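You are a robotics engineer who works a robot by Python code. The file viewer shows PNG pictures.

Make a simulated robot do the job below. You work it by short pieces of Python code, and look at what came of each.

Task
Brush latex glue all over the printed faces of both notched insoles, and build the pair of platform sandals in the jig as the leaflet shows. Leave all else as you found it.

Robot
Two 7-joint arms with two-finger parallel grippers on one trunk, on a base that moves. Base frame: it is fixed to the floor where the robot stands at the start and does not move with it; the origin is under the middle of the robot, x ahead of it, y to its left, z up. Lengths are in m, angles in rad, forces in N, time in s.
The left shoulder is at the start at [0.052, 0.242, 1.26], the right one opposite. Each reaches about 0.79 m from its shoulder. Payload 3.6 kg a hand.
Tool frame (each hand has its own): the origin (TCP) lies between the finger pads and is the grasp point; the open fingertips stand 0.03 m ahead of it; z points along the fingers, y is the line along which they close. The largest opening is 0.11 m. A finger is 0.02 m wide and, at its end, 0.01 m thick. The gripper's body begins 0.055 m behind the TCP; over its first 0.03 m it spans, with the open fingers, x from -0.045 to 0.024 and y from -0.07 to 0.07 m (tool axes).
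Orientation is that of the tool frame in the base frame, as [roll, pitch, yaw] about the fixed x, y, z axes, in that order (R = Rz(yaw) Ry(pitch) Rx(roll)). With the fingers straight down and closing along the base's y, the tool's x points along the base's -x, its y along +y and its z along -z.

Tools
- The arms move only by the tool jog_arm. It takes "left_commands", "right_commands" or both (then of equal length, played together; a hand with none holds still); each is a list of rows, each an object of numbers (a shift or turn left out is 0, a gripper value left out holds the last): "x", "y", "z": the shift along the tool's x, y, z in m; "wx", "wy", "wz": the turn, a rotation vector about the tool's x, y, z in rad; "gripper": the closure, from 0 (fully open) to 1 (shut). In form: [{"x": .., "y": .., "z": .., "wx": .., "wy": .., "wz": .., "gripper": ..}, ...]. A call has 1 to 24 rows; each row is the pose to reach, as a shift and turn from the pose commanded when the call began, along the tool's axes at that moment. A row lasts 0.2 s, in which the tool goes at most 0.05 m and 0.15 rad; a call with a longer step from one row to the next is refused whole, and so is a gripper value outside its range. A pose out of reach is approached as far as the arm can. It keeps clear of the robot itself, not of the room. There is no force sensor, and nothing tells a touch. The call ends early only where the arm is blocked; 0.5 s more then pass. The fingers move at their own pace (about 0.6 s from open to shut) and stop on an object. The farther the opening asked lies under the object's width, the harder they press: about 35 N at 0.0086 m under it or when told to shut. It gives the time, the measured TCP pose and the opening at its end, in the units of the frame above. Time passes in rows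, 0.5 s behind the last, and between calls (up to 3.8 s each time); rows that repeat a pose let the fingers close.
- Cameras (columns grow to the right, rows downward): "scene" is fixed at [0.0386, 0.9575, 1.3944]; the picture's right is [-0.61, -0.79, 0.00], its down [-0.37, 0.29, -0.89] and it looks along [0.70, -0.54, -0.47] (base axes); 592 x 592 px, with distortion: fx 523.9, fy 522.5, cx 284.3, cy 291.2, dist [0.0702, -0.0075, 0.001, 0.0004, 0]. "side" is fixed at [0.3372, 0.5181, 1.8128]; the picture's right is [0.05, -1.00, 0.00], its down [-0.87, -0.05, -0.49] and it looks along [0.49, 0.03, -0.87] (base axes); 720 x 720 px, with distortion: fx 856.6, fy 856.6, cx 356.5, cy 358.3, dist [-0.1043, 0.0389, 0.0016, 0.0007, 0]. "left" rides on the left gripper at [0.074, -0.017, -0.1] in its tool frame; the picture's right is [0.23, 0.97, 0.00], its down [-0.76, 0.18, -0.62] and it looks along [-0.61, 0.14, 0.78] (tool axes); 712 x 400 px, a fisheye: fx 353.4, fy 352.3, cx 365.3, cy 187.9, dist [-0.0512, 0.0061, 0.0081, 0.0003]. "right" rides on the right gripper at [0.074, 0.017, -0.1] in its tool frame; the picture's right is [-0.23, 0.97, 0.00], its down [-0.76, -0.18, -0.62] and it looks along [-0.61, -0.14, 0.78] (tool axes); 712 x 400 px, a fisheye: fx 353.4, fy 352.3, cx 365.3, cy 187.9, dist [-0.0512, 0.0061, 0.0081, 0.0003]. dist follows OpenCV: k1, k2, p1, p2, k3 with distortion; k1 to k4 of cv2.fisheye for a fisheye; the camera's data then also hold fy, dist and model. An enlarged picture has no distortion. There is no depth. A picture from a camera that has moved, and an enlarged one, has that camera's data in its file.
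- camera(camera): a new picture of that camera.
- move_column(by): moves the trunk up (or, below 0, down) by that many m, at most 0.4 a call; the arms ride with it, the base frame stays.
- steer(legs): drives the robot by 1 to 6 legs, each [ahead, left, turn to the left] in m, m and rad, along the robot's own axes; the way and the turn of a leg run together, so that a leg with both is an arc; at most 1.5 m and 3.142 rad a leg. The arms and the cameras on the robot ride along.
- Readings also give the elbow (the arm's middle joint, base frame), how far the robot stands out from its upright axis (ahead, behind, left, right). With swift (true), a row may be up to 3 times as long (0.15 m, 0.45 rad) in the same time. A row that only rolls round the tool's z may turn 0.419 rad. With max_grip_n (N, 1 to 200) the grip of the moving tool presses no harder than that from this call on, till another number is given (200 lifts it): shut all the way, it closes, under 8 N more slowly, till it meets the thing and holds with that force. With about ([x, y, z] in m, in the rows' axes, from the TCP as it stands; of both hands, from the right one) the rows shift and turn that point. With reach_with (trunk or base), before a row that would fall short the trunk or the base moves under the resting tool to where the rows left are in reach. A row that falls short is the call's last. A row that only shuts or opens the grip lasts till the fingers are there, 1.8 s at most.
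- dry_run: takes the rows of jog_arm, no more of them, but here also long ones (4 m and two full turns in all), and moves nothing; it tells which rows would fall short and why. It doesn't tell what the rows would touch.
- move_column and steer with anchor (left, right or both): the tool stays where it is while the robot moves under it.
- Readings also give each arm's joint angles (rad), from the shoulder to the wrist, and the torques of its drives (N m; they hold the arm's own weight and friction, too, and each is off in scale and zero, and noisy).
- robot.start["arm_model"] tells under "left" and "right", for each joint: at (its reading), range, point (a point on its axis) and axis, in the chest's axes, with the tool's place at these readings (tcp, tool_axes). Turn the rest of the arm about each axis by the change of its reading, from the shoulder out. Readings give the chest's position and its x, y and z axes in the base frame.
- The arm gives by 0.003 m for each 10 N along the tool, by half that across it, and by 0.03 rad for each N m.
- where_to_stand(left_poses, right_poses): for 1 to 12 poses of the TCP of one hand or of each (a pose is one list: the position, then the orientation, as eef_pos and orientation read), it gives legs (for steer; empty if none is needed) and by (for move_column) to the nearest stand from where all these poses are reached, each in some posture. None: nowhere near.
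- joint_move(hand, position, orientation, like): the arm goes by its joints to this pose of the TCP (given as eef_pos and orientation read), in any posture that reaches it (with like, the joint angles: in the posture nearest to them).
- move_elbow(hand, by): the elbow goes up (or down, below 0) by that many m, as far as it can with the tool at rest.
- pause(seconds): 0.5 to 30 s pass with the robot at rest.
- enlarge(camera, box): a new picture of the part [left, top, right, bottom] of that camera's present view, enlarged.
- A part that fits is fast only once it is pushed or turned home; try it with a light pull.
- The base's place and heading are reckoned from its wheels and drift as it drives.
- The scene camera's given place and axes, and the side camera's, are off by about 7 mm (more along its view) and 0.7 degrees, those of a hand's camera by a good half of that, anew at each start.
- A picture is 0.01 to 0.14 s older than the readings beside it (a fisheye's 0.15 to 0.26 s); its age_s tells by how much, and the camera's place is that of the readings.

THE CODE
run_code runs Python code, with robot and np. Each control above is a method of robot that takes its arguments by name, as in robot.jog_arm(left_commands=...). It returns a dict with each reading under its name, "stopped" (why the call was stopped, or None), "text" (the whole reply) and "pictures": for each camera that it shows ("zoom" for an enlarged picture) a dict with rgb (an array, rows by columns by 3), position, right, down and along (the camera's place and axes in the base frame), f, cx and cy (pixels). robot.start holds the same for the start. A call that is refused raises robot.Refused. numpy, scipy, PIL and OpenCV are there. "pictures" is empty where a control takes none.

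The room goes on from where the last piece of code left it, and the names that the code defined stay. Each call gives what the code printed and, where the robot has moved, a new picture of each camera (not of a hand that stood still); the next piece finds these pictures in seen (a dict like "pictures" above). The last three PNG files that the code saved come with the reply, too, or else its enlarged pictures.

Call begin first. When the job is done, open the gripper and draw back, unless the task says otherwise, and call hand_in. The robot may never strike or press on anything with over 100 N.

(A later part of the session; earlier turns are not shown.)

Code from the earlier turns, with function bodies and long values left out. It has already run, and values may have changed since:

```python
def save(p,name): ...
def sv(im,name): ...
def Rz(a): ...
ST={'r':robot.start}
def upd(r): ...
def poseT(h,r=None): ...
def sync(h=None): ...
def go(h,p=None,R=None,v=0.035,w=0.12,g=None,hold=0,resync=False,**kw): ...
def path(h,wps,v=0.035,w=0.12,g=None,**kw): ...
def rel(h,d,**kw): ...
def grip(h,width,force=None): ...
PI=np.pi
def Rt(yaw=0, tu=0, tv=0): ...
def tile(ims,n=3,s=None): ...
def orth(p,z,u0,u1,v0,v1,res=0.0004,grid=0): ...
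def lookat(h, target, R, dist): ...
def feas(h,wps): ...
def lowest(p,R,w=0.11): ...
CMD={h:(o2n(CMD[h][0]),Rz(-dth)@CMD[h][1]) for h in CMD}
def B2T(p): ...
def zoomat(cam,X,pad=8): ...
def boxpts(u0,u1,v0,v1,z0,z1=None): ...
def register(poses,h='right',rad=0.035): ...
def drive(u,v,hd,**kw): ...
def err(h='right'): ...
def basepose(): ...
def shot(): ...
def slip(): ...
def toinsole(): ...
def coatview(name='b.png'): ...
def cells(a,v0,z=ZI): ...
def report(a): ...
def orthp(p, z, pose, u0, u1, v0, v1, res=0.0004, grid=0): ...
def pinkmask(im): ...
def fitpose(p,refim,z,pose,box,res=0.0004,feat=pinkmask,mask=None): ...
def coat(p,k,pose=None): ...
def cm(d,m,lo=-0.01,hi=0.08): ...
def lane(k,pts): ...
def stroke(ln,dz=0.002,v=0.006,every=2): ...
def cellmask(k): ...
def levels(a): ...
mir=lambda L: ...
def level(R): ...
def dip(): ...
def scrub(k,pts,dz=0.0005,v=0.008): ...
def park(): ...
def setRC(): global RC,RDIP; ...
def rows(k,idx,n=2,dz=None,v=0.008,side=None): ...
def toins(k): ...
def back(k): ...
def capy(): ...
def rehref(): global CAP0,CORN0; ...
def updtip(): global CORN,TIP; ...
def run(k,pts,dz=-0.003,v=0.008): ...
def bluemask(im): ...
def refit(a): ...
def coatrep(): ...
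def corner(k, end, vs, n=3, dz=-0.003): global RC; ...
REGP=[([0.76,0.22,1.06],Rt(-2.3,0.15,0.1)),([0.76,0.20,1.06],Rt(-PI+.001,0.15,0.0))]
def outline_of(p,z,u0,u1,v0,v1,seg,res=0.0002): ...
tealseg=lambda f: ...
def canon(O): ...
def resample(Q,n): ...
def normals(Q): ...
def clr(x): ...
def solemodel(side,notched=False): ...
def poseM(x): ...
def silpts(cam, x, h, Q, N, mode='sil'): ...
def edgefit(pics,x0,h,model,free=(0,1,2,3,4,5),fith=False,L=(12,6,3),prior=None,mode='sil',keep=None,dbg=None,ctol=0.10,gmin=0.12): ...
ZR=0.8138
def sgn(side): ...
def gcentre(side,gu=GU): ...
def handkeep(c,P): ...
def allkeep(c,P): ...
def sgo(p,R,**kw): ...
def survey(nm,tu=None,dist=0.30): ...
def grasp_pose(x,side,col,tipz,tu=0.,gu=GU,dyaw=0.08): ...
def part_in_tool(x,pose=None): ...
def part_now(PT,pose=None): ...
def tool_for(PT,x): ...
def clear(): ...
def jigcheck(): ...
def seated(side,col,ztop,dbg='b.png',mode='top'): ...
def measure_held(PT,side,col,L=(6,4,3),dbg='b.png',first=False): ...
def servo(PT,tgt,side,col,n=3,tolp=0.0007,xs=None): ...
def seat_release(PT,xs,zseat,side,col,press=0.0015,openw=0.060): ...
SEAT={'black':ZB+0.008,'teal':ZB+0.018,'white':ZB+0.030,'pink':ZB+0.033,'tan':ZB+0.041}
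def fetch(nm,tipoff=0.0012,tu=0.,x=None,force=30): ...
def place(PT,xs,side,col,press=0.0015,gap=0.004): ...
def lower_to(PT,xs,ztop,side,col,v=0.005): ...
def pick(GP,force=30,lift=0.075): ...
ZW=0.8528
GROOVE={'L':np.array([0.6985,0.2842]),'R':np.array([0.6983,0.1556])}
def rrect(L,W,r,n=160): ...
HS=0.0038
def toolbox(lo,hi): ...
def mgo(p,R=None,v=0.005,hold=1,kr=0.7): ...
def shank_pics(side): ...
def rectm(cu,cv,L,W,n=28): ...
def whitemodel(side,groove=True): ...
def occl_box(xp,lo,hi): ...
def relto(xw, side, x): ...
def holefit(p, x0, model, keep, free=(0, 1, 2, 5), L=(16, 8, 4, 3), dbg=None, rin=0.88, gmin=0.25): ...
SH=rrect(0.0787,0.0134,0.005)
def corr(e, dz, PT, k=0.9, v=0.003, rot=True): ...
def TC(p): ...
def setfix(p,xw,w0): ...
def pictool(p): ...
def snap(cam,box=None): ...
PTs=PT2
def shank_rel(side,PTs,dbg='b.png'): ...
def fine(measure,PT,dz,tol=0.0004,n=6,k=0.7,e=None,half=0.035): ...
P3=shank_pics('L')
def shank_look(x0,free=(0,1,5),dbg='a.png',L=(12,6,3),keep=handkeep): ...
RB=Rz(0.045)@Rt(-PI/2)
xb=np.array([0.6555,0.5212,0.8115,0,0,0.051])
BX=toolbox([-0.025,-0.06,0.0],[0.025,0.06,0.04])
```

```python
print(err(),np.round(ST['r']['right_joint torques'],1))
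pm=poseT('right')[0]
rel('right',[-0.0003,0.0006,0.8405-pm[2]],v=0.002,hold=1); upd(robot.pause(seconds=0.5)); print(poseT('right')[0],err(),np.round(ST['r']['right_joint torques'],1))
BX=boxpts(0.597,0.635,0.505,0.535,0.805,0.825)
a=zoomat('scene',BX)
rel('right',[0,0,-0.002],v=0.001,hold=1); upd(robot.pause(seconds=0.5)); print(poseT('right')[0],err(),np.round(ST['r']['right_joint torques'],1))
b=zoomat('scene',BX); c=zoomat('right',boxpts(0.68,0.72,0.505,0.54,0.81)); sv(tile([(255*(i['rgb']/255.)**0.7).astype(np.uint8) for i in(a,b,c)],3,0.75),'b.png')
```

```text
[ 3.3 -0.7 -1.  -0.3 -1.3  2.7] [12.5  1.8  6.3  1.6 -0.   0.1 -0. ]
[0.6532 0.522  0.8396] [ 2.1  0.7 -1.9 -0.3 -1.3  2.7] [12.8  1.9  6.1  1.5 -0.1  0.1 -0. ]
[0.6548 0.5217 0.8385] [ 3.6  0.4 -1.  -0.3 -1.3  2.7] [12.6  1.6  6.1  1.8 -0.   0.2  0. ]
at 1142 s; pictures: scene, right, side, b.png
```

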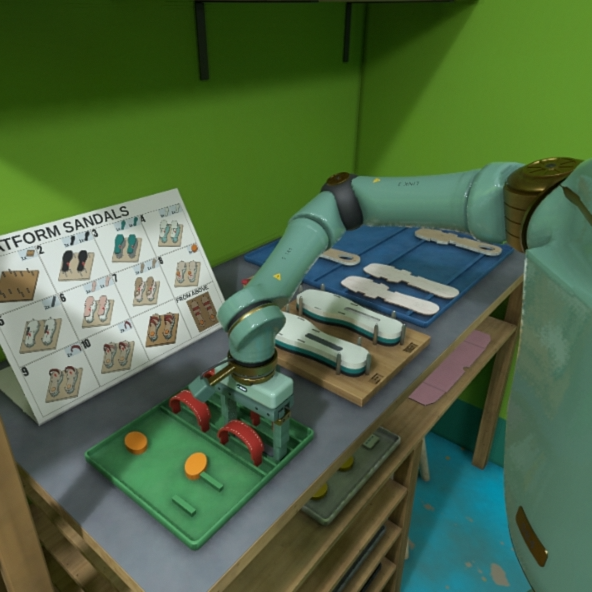

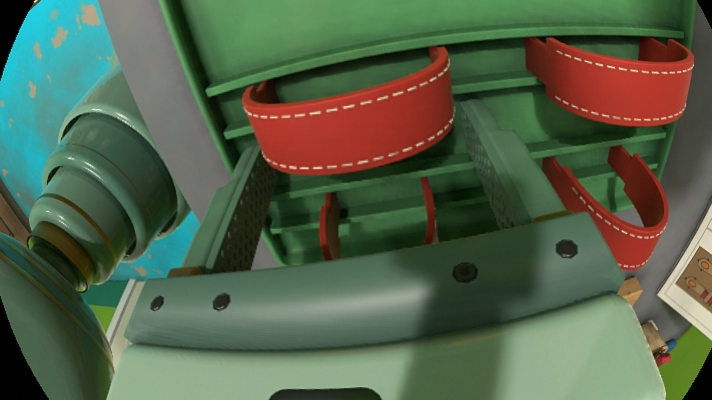

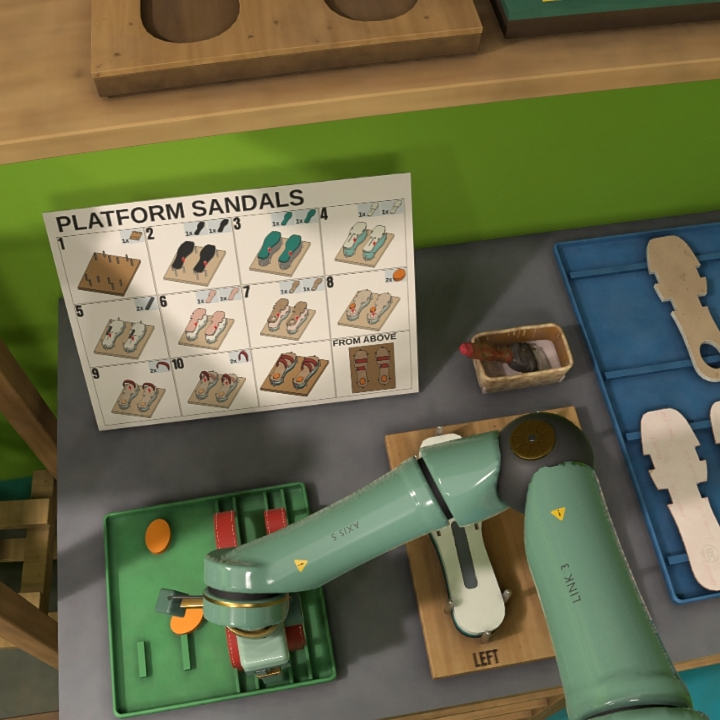

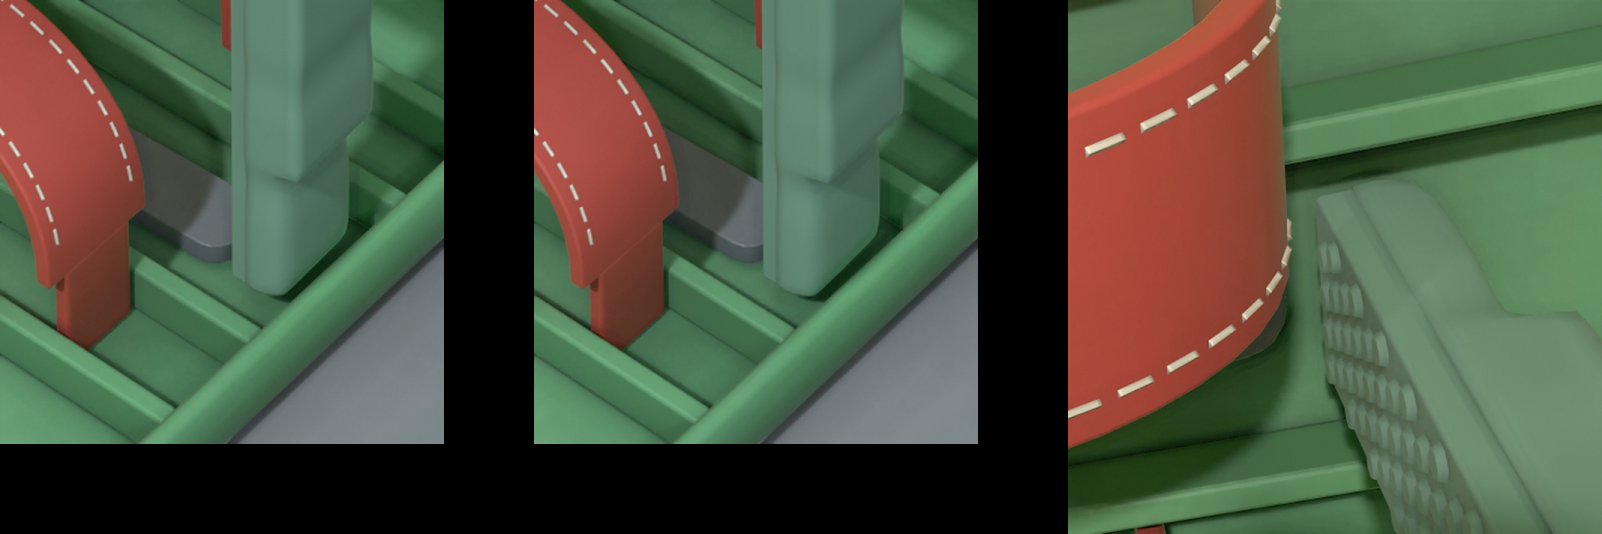

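```python
rel('right',[0,0,-0.001],v=0.001,hold=1); upd(robot.pause(seconds=0.5)); print(poseT('right')[0],err(),np.round(ST['r']['right_joint torques'],1))
a=zoomat('scene',BX)
grip('right',0.0,force=14); upd(robot.pause(seconds=0.5)); print('w',ST['r']['right_gripper_width'])
b=zoomat('scene',BX)
if ST['r']['right_gripper_width']>0.076:
    rel('right',[0,0,0.008],v=0.002,hold=1); upd(robot.pause(seconds=0.5)); print('w',ST['r']['right_gripper_width'])
c=zoomat('scene',BX); sv(tile([(255*(i['rgb']/255.)**0.7).astype(np.uint8) for i in(a,b,c)],3,0.85),'b.png')
```

```text
[0.6538 0.5222 0.8378] [ 2.6  0.9 -0.7 -0.3 -1.3  2.7] [12.5  2.2  6.1  1.5 -0.1  0.2 -0. ]
w 0.0794
w 0.0794
at 1146 s; pictures: scene, right, side, b.png
```

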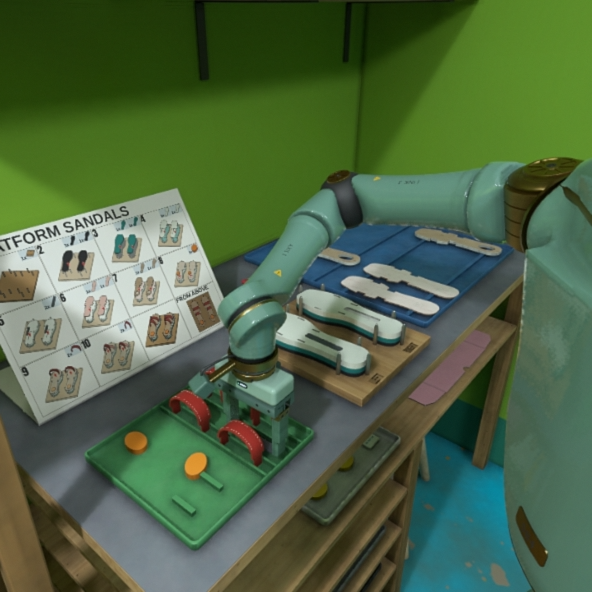

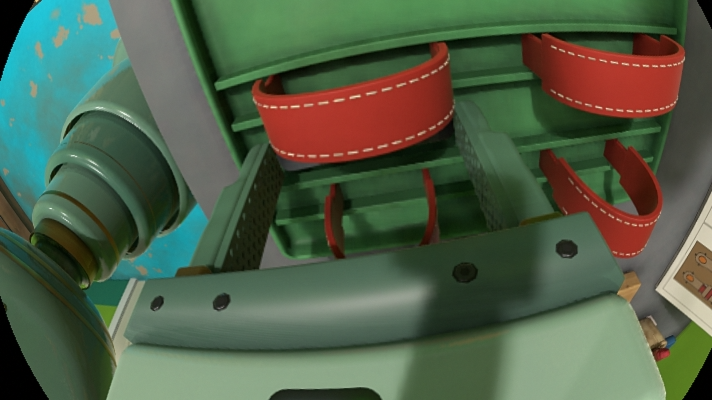

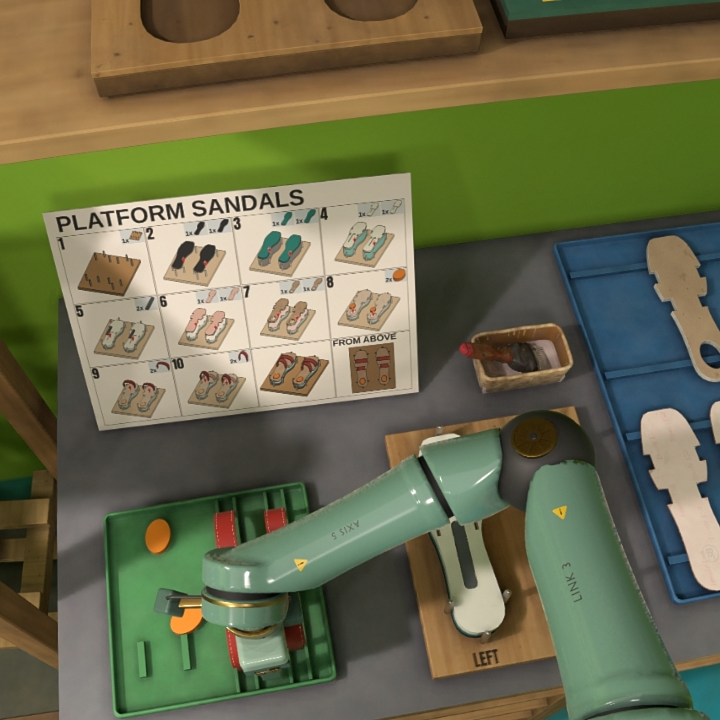

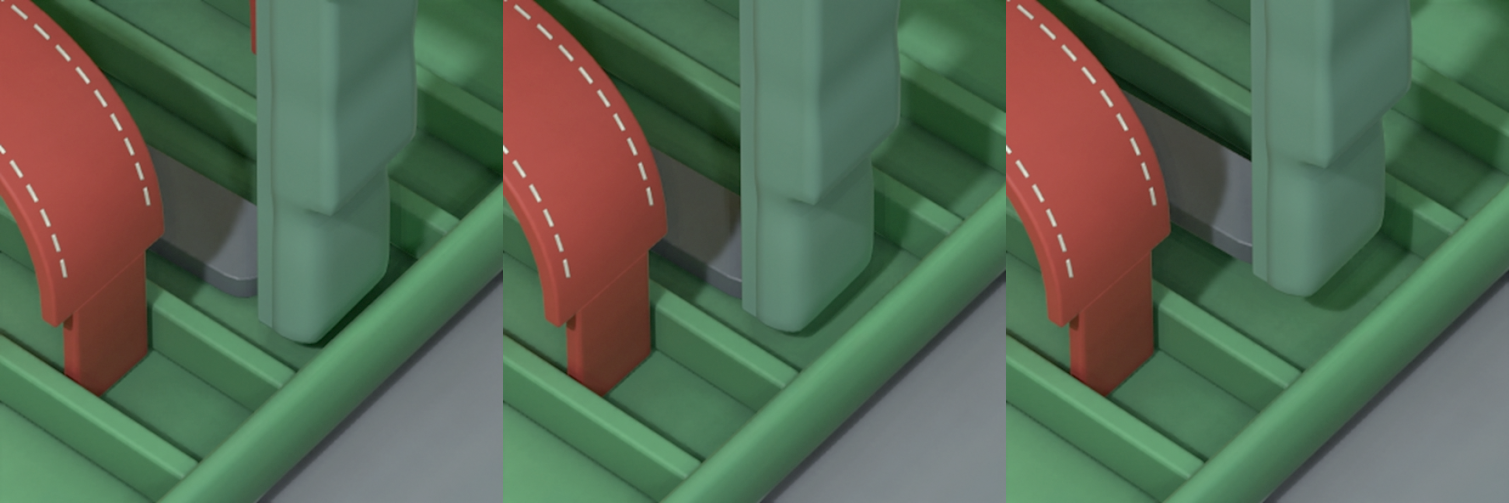

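```python
rel('right',[0,0,0.045],v=0.006); rel('right',[0,0,0.04],v=0.012); rel('right',[0,-0.05,0.015],v=0.02,hold=1); upd(robot.pause(seconds=0.5))
print('w',ST['r']['right_gripper_width'])
xb=shank_look(part_now(PTs),free=(0,1,2,5),L=(12,6,3)); PTb=part_in_tool(xb,ST['sp']['tool'])
x,i2=edgefit([ST['sp']],xb,HS,SH,free=(0,1,2,4,5),L=(3,3),ctol=0.3,gmin=0.06,keep=handkeep); print(x,i2)
save(zoomat('scene',toolbox([-0.02,-0.05,0.01],[0.02,0.05,0.035])),'b.png')
```

```text
w 0.0794
shank [0.6477 0.4633 0.9017 0.0492] in tool [-10.1  -4.5  43.5] [150] 0.91 0.06
[ 0.6474  0.4632  0.9017  0.     -0.0132  0.0573  0.0038] {'n': [150], 'inl': 0.9, 'med': 0.05, 'sd': array([ 0.38,  0.22,  0.37,  0.  , 18.65, 10.86,  0.  ])}
at 1151 s; pictures: scene, right, side, a.png, b.png
```

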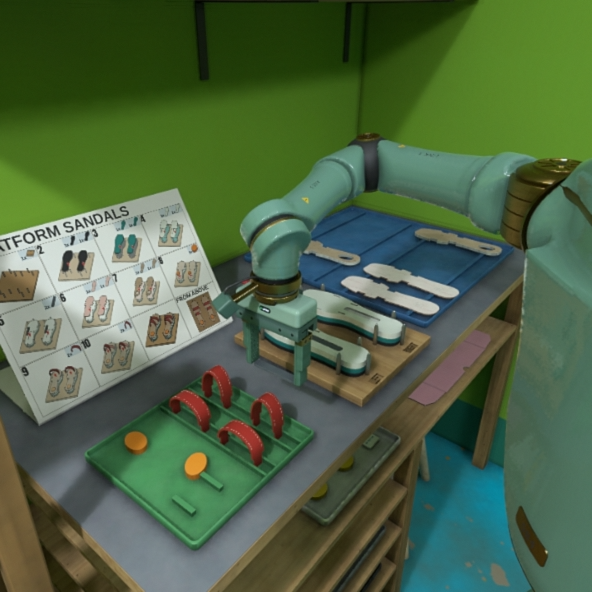

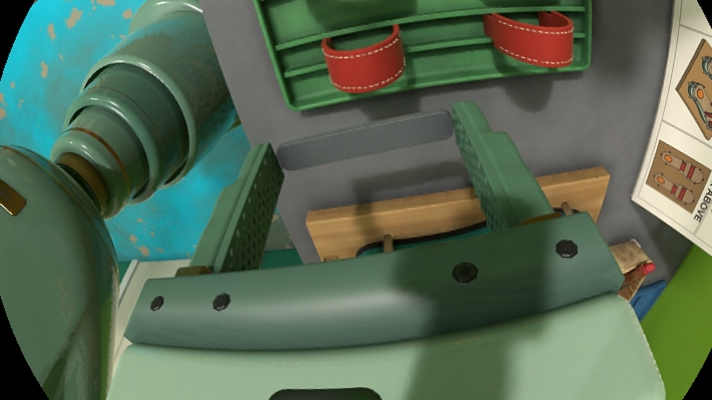

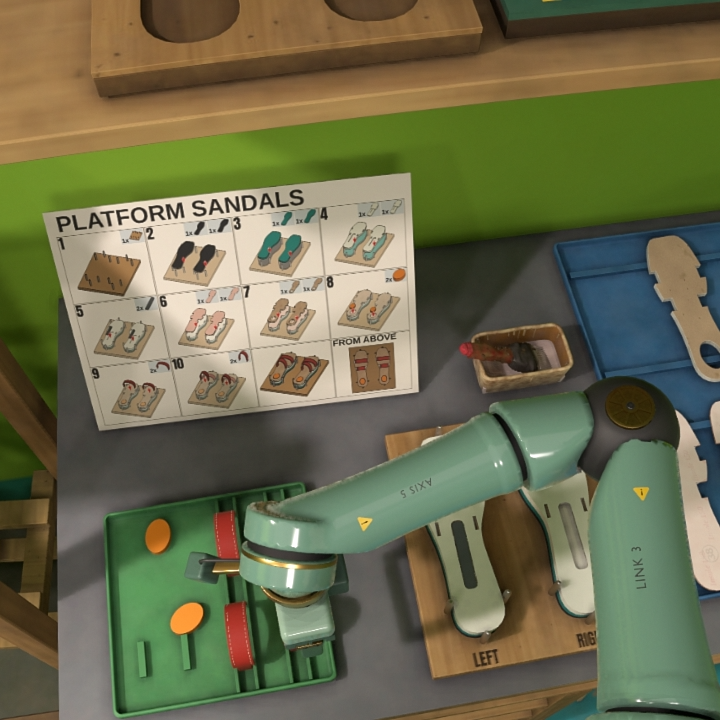

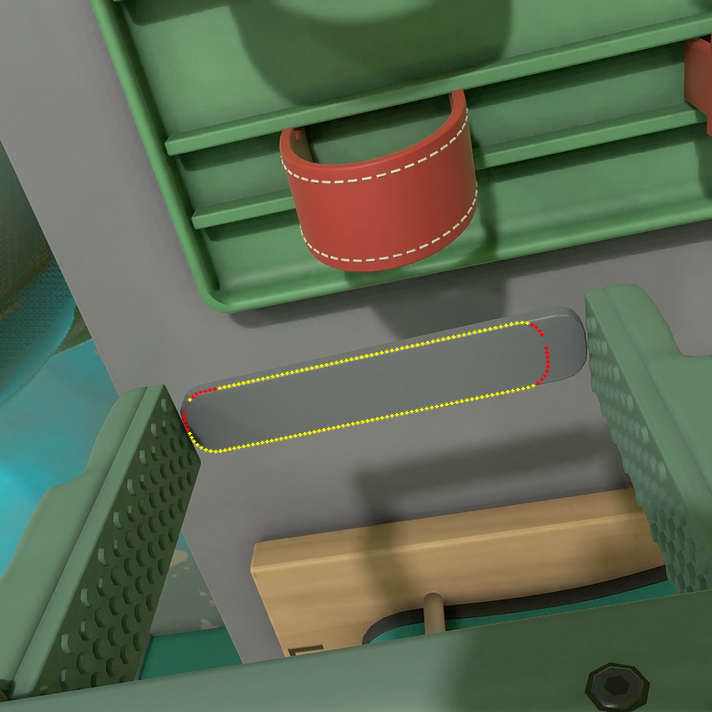

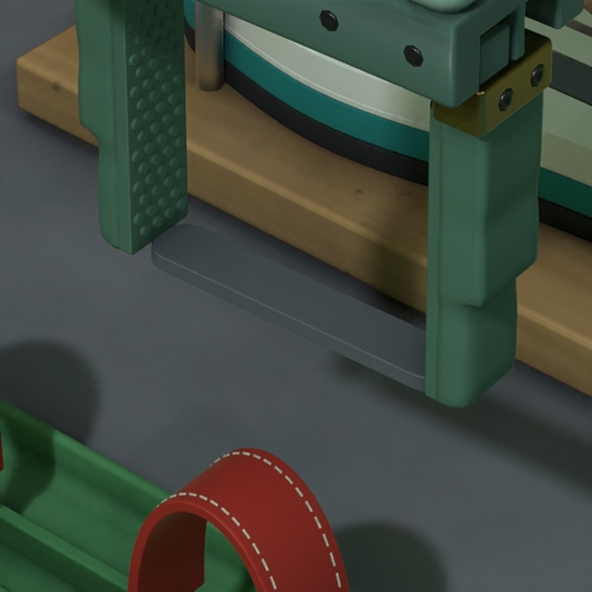

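```python
PTb=(PTs[0]+[0,0,0.002],PTs[1])
tgt=np.r_[GROOVE['R'],ZW+HS+0.018,0,0,0.001]
p_,R_=tool_for(PTb,tgt); p0=CMD['right'][0]
wps=[([p_[0],0.33,0.925],R_,0.012),([p_[0],p_[1],0.925],R_,0.012),(p_,R_,0.006)]
print(feas('right',[(w[0],R_) for w in wps])); path('right',wps); upd(robot.pause(seconds=0.5)); print(err(),ST['r']['right_gripper_width'])
xb=shank_look(part_now(PTb),free=(0,1,2,5),L=(8,5,3)); PT3=part_in_tool(xb,ST['sp']['tool'])
save(zoomat('scene',toolbox([-0.02,-0.05,0.01],[0.02,0.05,0.05])),'b.png')
```

```text
True
[ 1.4  0.6  0.4 -2.  -3.   3.4] 0.0794
shank [0.6983 0.1572 0.8756 0.017 ] in tool [-1.2  1.3 29.7] [151] 0.98 0.15
at 1159 s; pictures: scene, right, side, a.png, b.png
```

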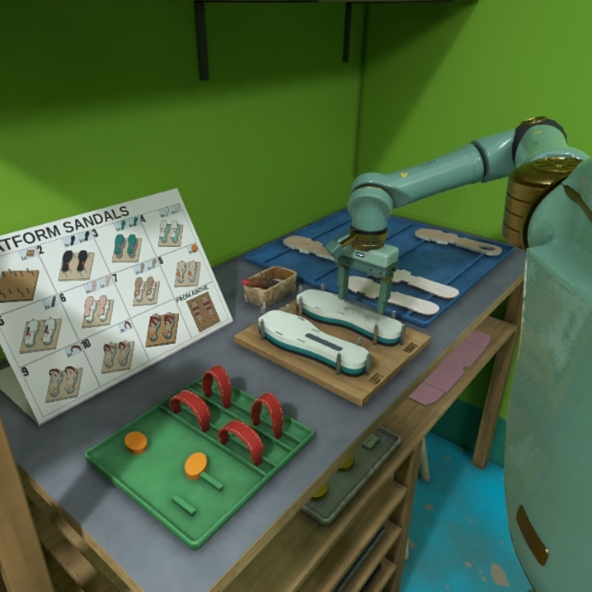

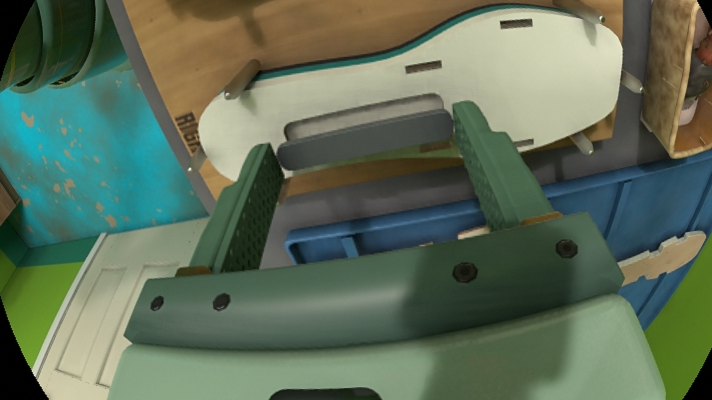

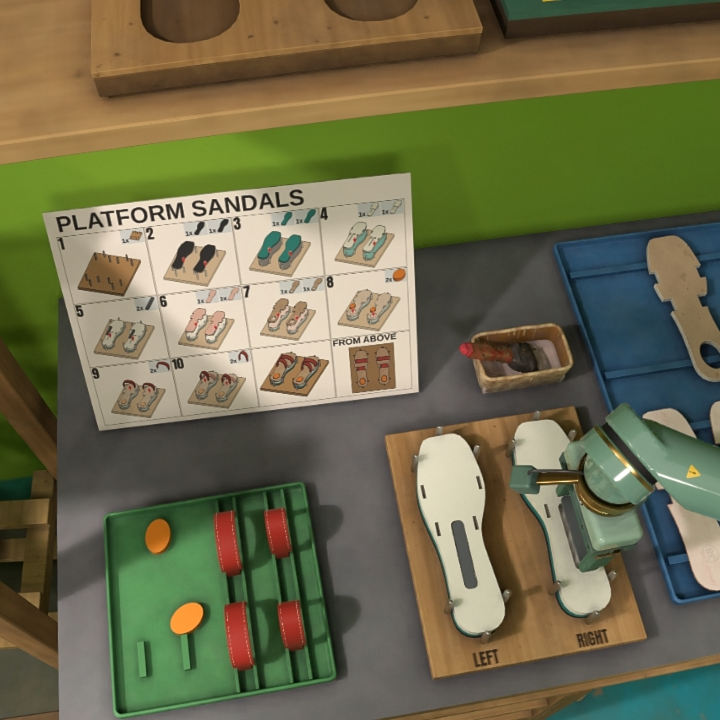

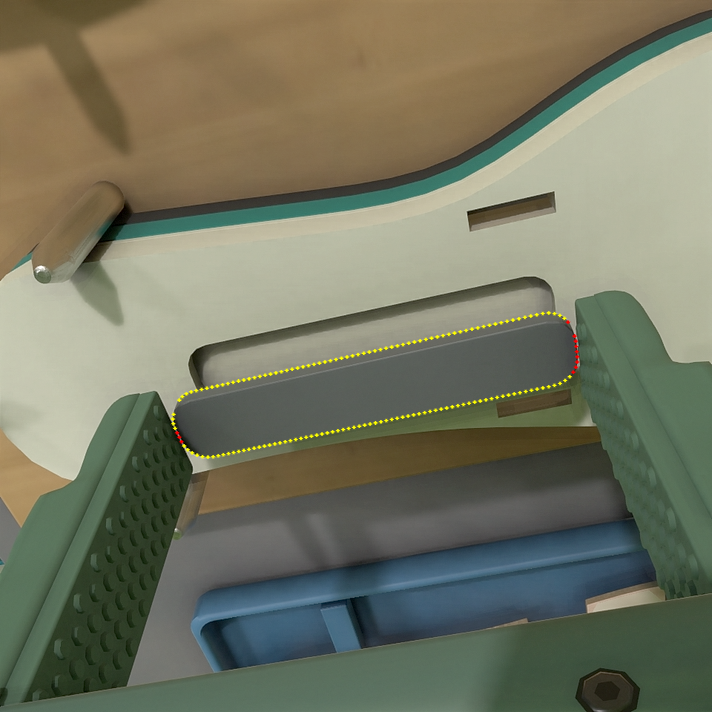

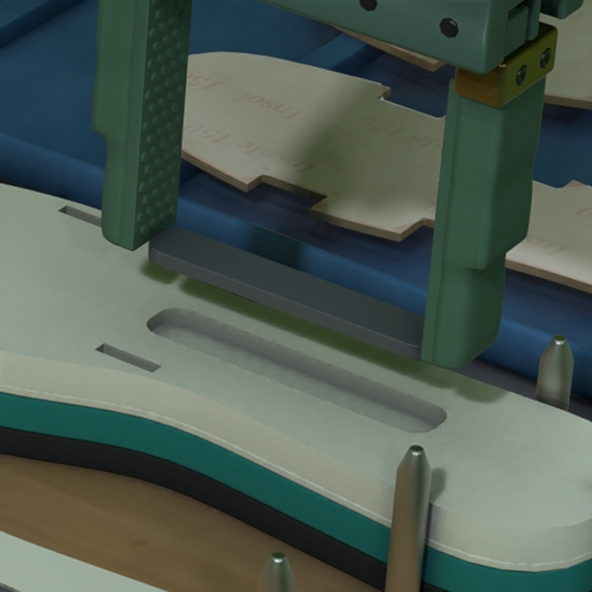

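```python
PTb=PT3; mb=lambda:shank_rel('R',PTb)
e=mb(); corr(e,0.005,PTb,v=0.003); e=mb()
e=fine(mb,PTb,0.0013,e=e,n=8); print(e*1000)
```

```text
white [-0.6 -0.2 -1.2  0.   0.  -3.5] 140 0.99 hand only [ 0.6  1.7 20.2 -2.  -3.  20.5] with scene [ 0.5  1.3 19.5] [58] 1.0
white [-1.  -1.1 -1.3  0.   0.  -5.9] 151 0.89 hand only [ 2.   0.8  6.  -1.  -3.2  6. ] with scene [1.9 0.4 5.3] [58] 1.0
white [ -0.5  -0.5  -2.    0.    0.  -12.1] 157 0.94 hand only [ 0.5  0.4  2.2 -1.1 -3.5  5.1] with scene [0.5 0.6 2.6] [59] 1.0
white [-0.8 -0.  -2.2  0.   0.  -4.3] 163 0.98 hand only [ 0.   0.1  1.7 -2.  -2.9 -4.8] with scene [-0.1 -0.3  1. ] [59] 1.0
[-0.0238 -0.1293  1.3472 -2.0071 -2.893  -4.8043]
at 1164 s; pictures: scene, right, side, b.png
```

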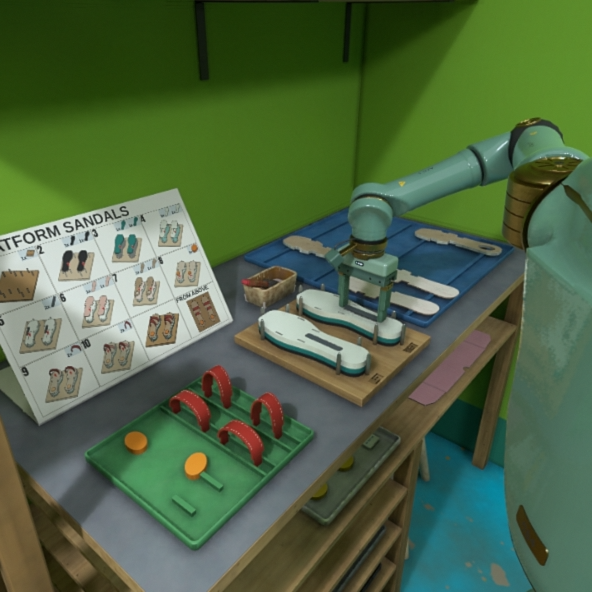

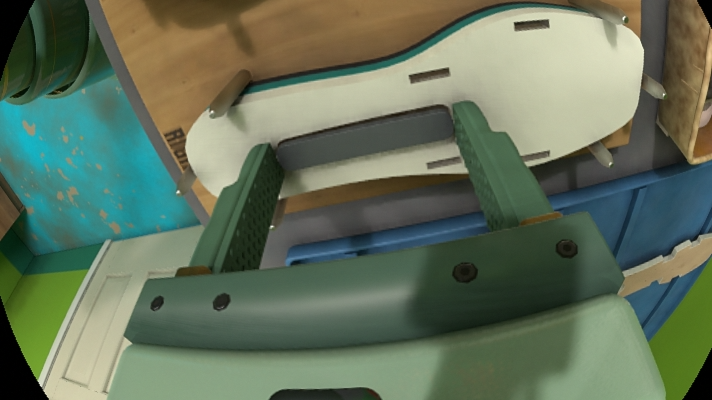

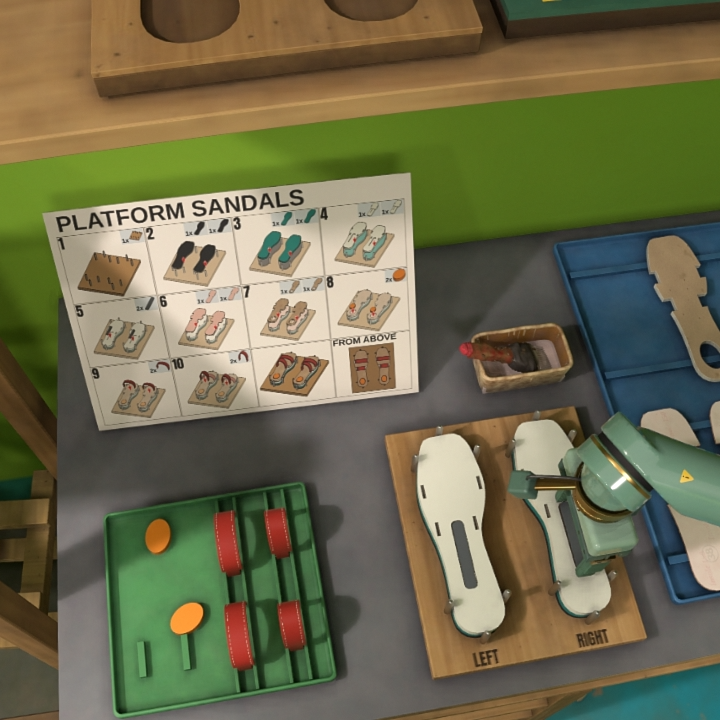

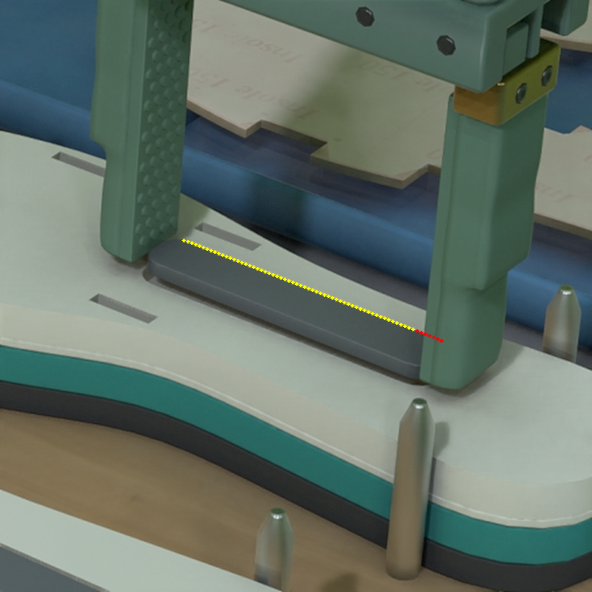

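```python
grip('right',0.0845); upd(robot.pause(seconds=0.5))
P3=shank_pics('R'); sv(tile([p['rgb'] for p in P3[:2]],2),'a.png')
rel('right',[0,0,0.012],v=0.005); rel('right',[0,0,0.06],v=0.02); sync('right')
sgo([0.76,0.0,1.0],Rt(PI,0.1,0))
BX=boxpts(0.64,0.76,0.12,0.32,ZW)
sv(tile([zoomat('scene',BX)['rgb'],zoomat('side',BX)['rgb']],2),'b.png')
```

```text
at 1170 s; pictures: scene, right, side, a.png, b.png
```

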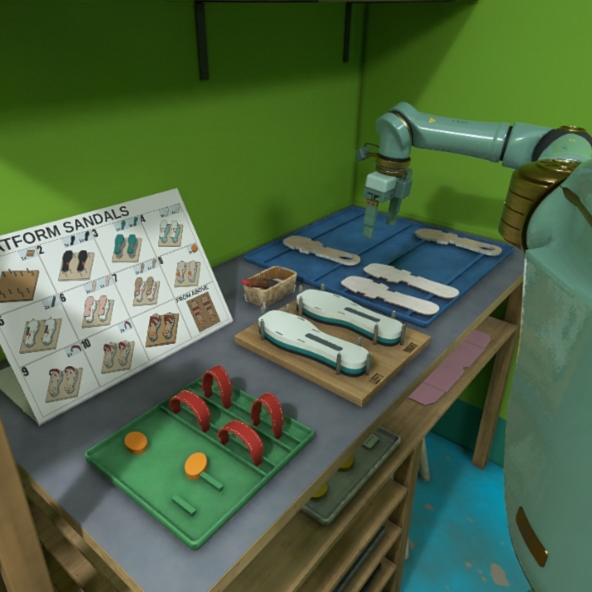

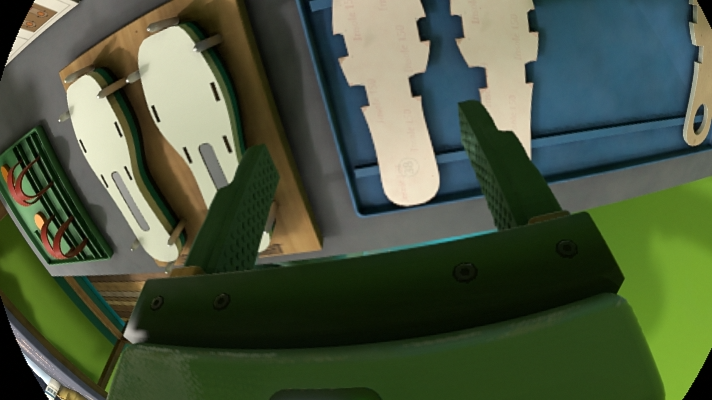

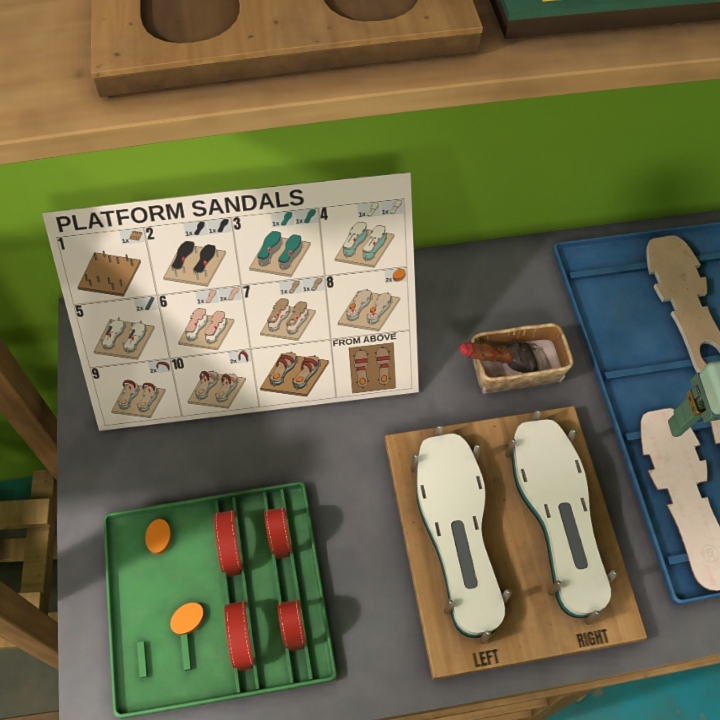

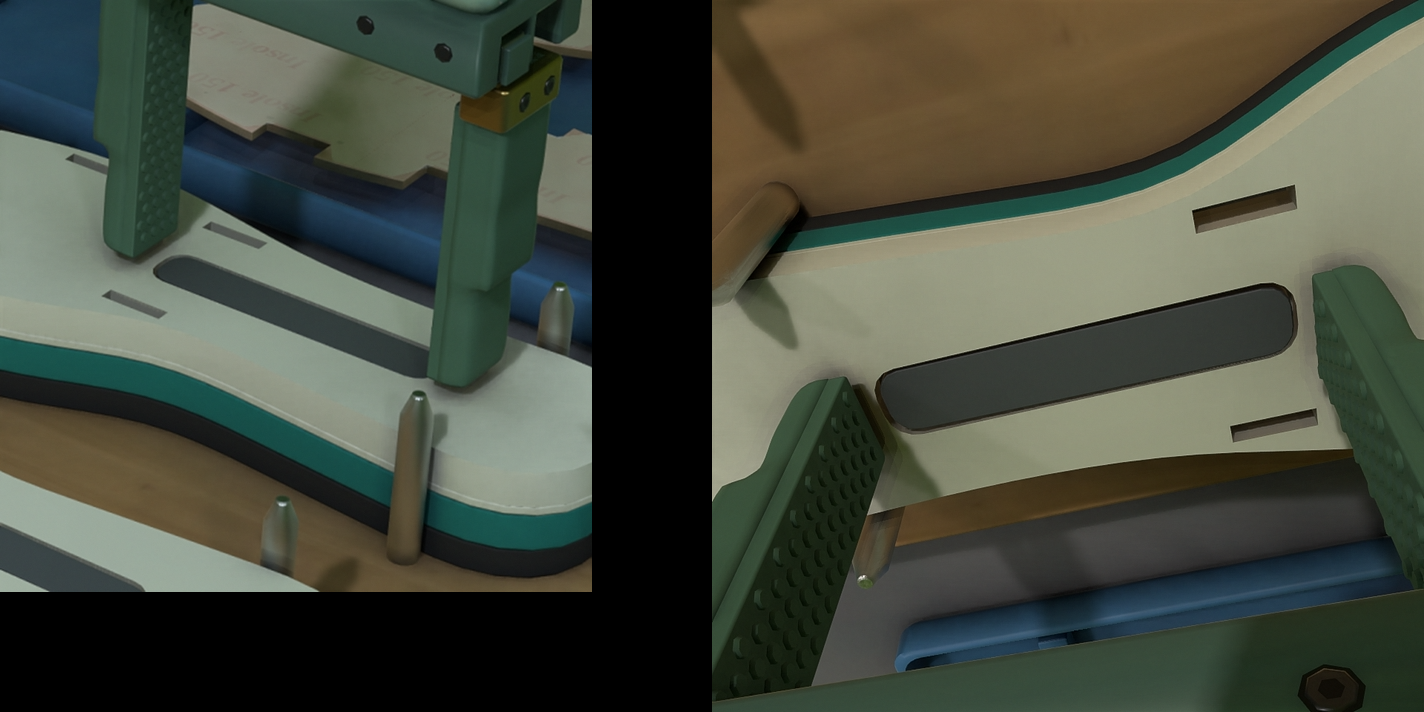

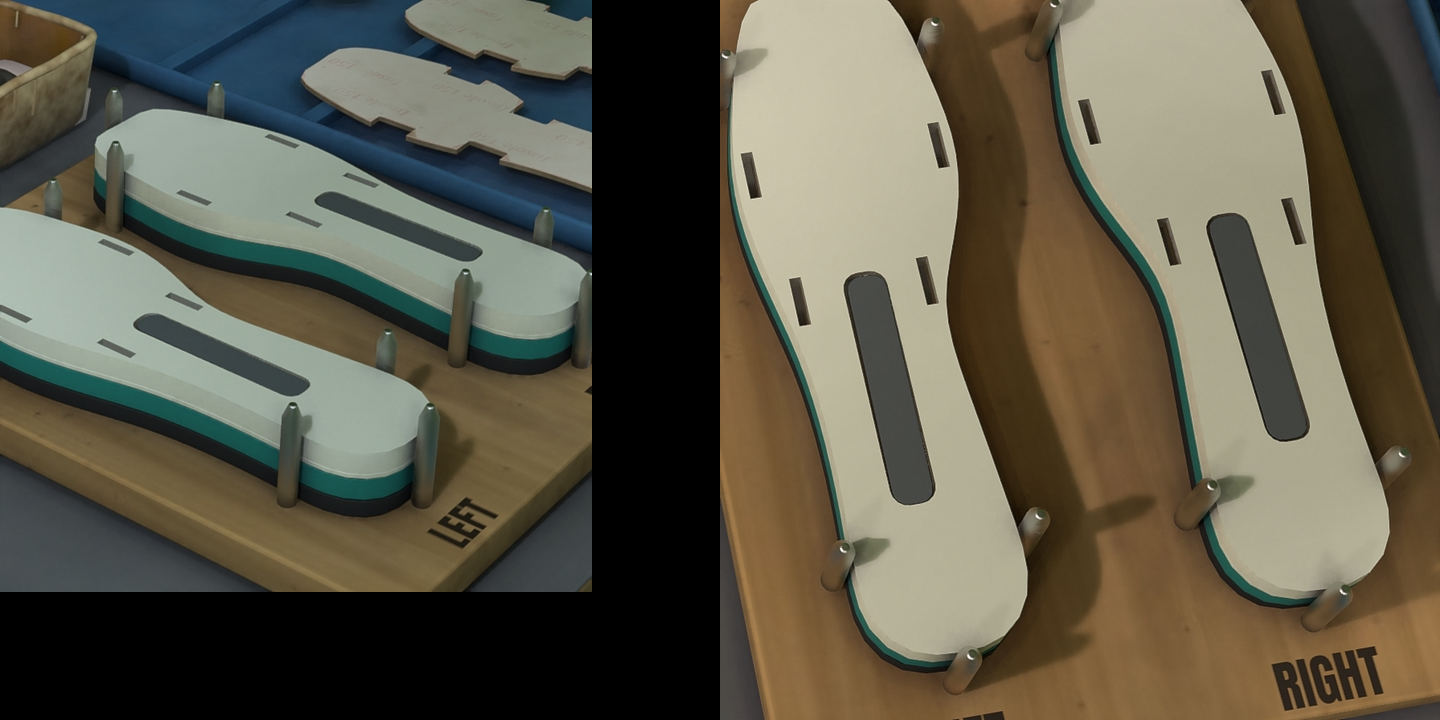

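```python
sync('right'); sgo([0.70,0.27,1.06],Rt(PI,0.1,0))
r=drive(0.228,0.05,0.656); print(r['stopped'])
print(feas('right',REGP))
register(REGP); print(basepose())
ims=[]
for tg,R in [([0.7793,0.1929,ZW],Rt(PI,0.62,-0.09)),([0.7793,0.1929,ZW],Rt(PI,0.25,-0.09))]:
    pp=lookat('right',tg,R,0.17); print(pp,lowest(pp,R) if False else '')
    if feas('right',[(pp,R)]) and pp[2]>0.925:
        go('right',pp,R); upd(robot.pause(seconds=0.5)); p=zoomat('right',boxpts(tg[0]-0.014,tg[0]+0.014,tg[1]-0.01,tg[1]+0.01,ZW)); print(TC(p)['position']); ims.append((255*(p['rgb']/255.)**0.5).astype(np.uint8))
if ims: sv(tile(ims,2),'a.png')
```

```text
None
True
pins 11 dth 0.0080 shift at jig [-0.0029  0.0053] rms 0.00035
pins 11 dth 0.0074 shift at jig [-0.0029  0.0051] rms 0.00023
(np.float64(0.23836617571320198), np.float64(0.04722928481972092), np.float64(0.6585954600319315))
[0.7487 0.1915 0.8948] 
[0.7658 0.1922 0.903 ]
at 1182 s; pictures: scene, right, left, side, 1755_zoom.png, 1758_zoom.png
```

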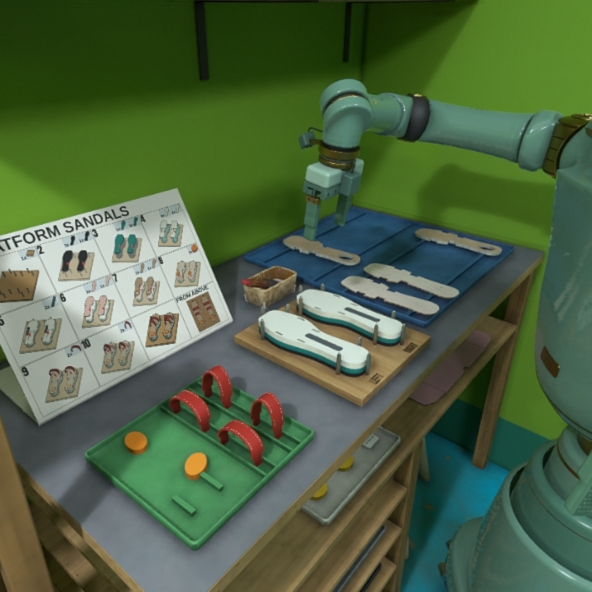

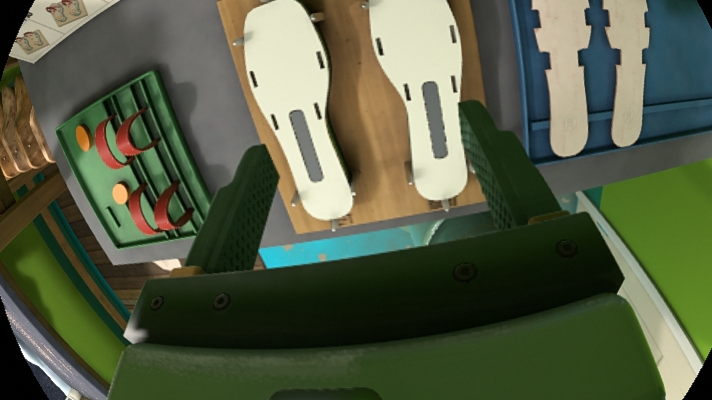

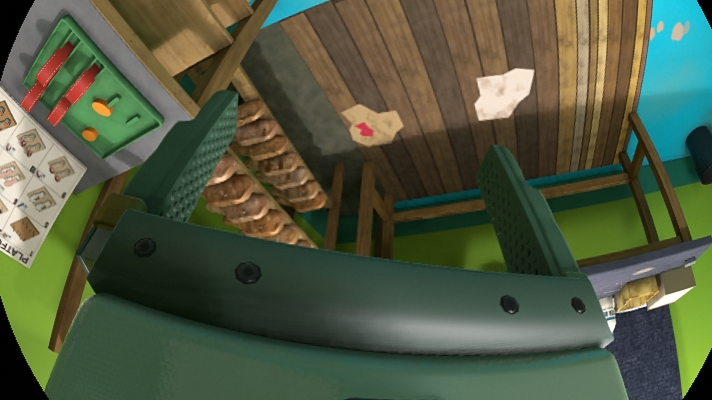

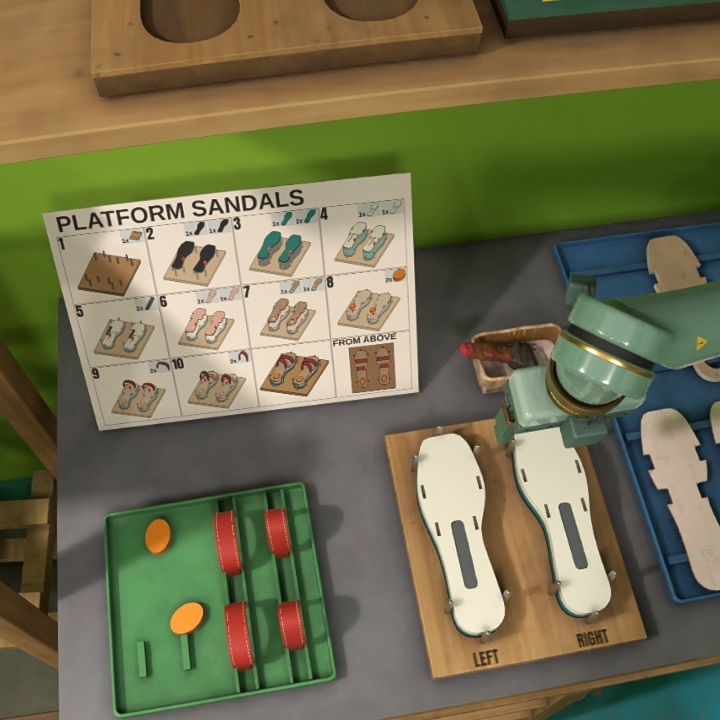

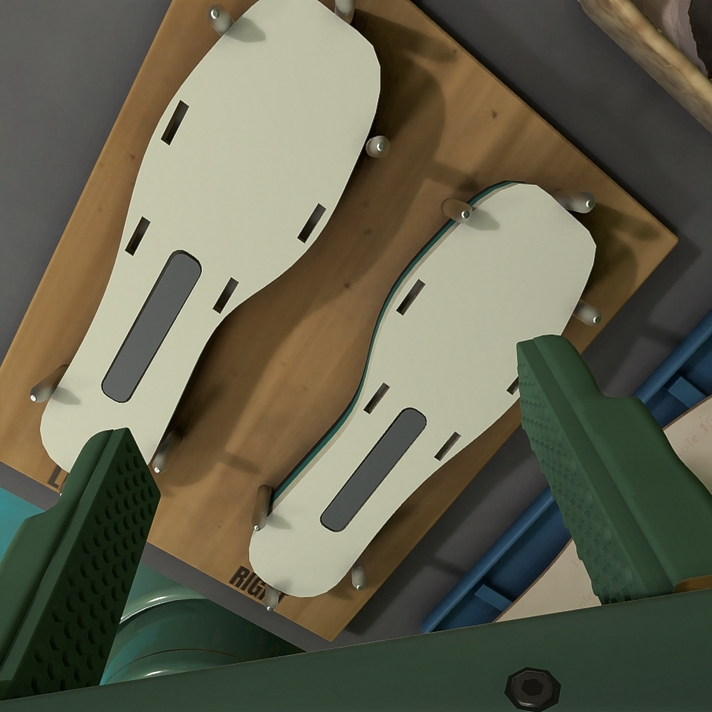

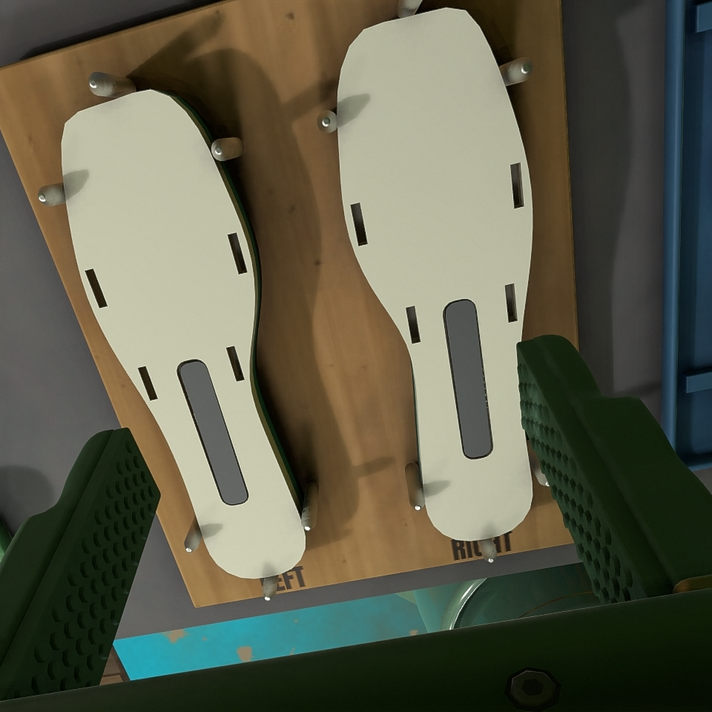

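```python
ims=[];SLP=[]
for tg,R in [([0.7793,0.1929,ZW],Rt(PI,0.55,-0.09)),([0.7793,0.1929,ZW],Rt(PI,0.15,-0.09))]:
    pp=lookat('right',tg,R,0.21); print(pp)
    if feas('right',[(pp,R)]) and pp[2]>0.92:
        go('right',pp,R); upd(robot.pause(seconds=0.5)); p=zoomat('right',boxpts(tg[0]-0.014,tg[0]+0.014,tg[1]-0.01,tg[1]+0.01,ZW)); SLP.append(p); print(TC(p)['position']); ims.append((255*(orth(p,ZW,tg[0]-0.015,tg[0]+0.015,tg[1]-0.01,tg[1]+0.01,res=0.00005,grid=0.005)/255.)**0.5).astype(np.uint8))
if ims: sv(tile(ims,2),'b.png')
rel('right',[0,0,0.04]); sync('right')
x=survey('n1'); print(SEAT,ZR)
```

```text
[0.7477 0.19   0.9366]
[0.7583 0.1811 1.0631]
[0.7826 0.1906 0.9423]
[0.8413 0.1811 1.0527]
n1 pink L top pose [ 0.7309 -0.0126  0.818   0.004 ] bottom 0.815 {'n': [133], 'inl': 1.0, 'med': 0.1, 'sd': array([0.16, 0.05, 0.22, 0.  , 0.  , 0.56, 0.  ])}
right p [ 0.7612 -0.0345  0.9997] yaw/tilt/side [ 3.1397 -0.096   0.0046] w 0.11 elbow [ 0.674 -0.312  1.177] q [ 1.96  1.5  -1.76  2.26 -2.25  1.94  0.8 ] tau [ 6.25 -1.06  6.01 -0.18 -0.1   0.09 -0.08]
{'black': 0.8312157691585563, 'teal': 0.8412157691585563, 'white': 0.8532157691585563, 'pink': 0.8562157691585564, 'tan': 0.8642157691585564} 0.8138
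at 1188 s; pictures: scene, right, side, b.png, a.png
```

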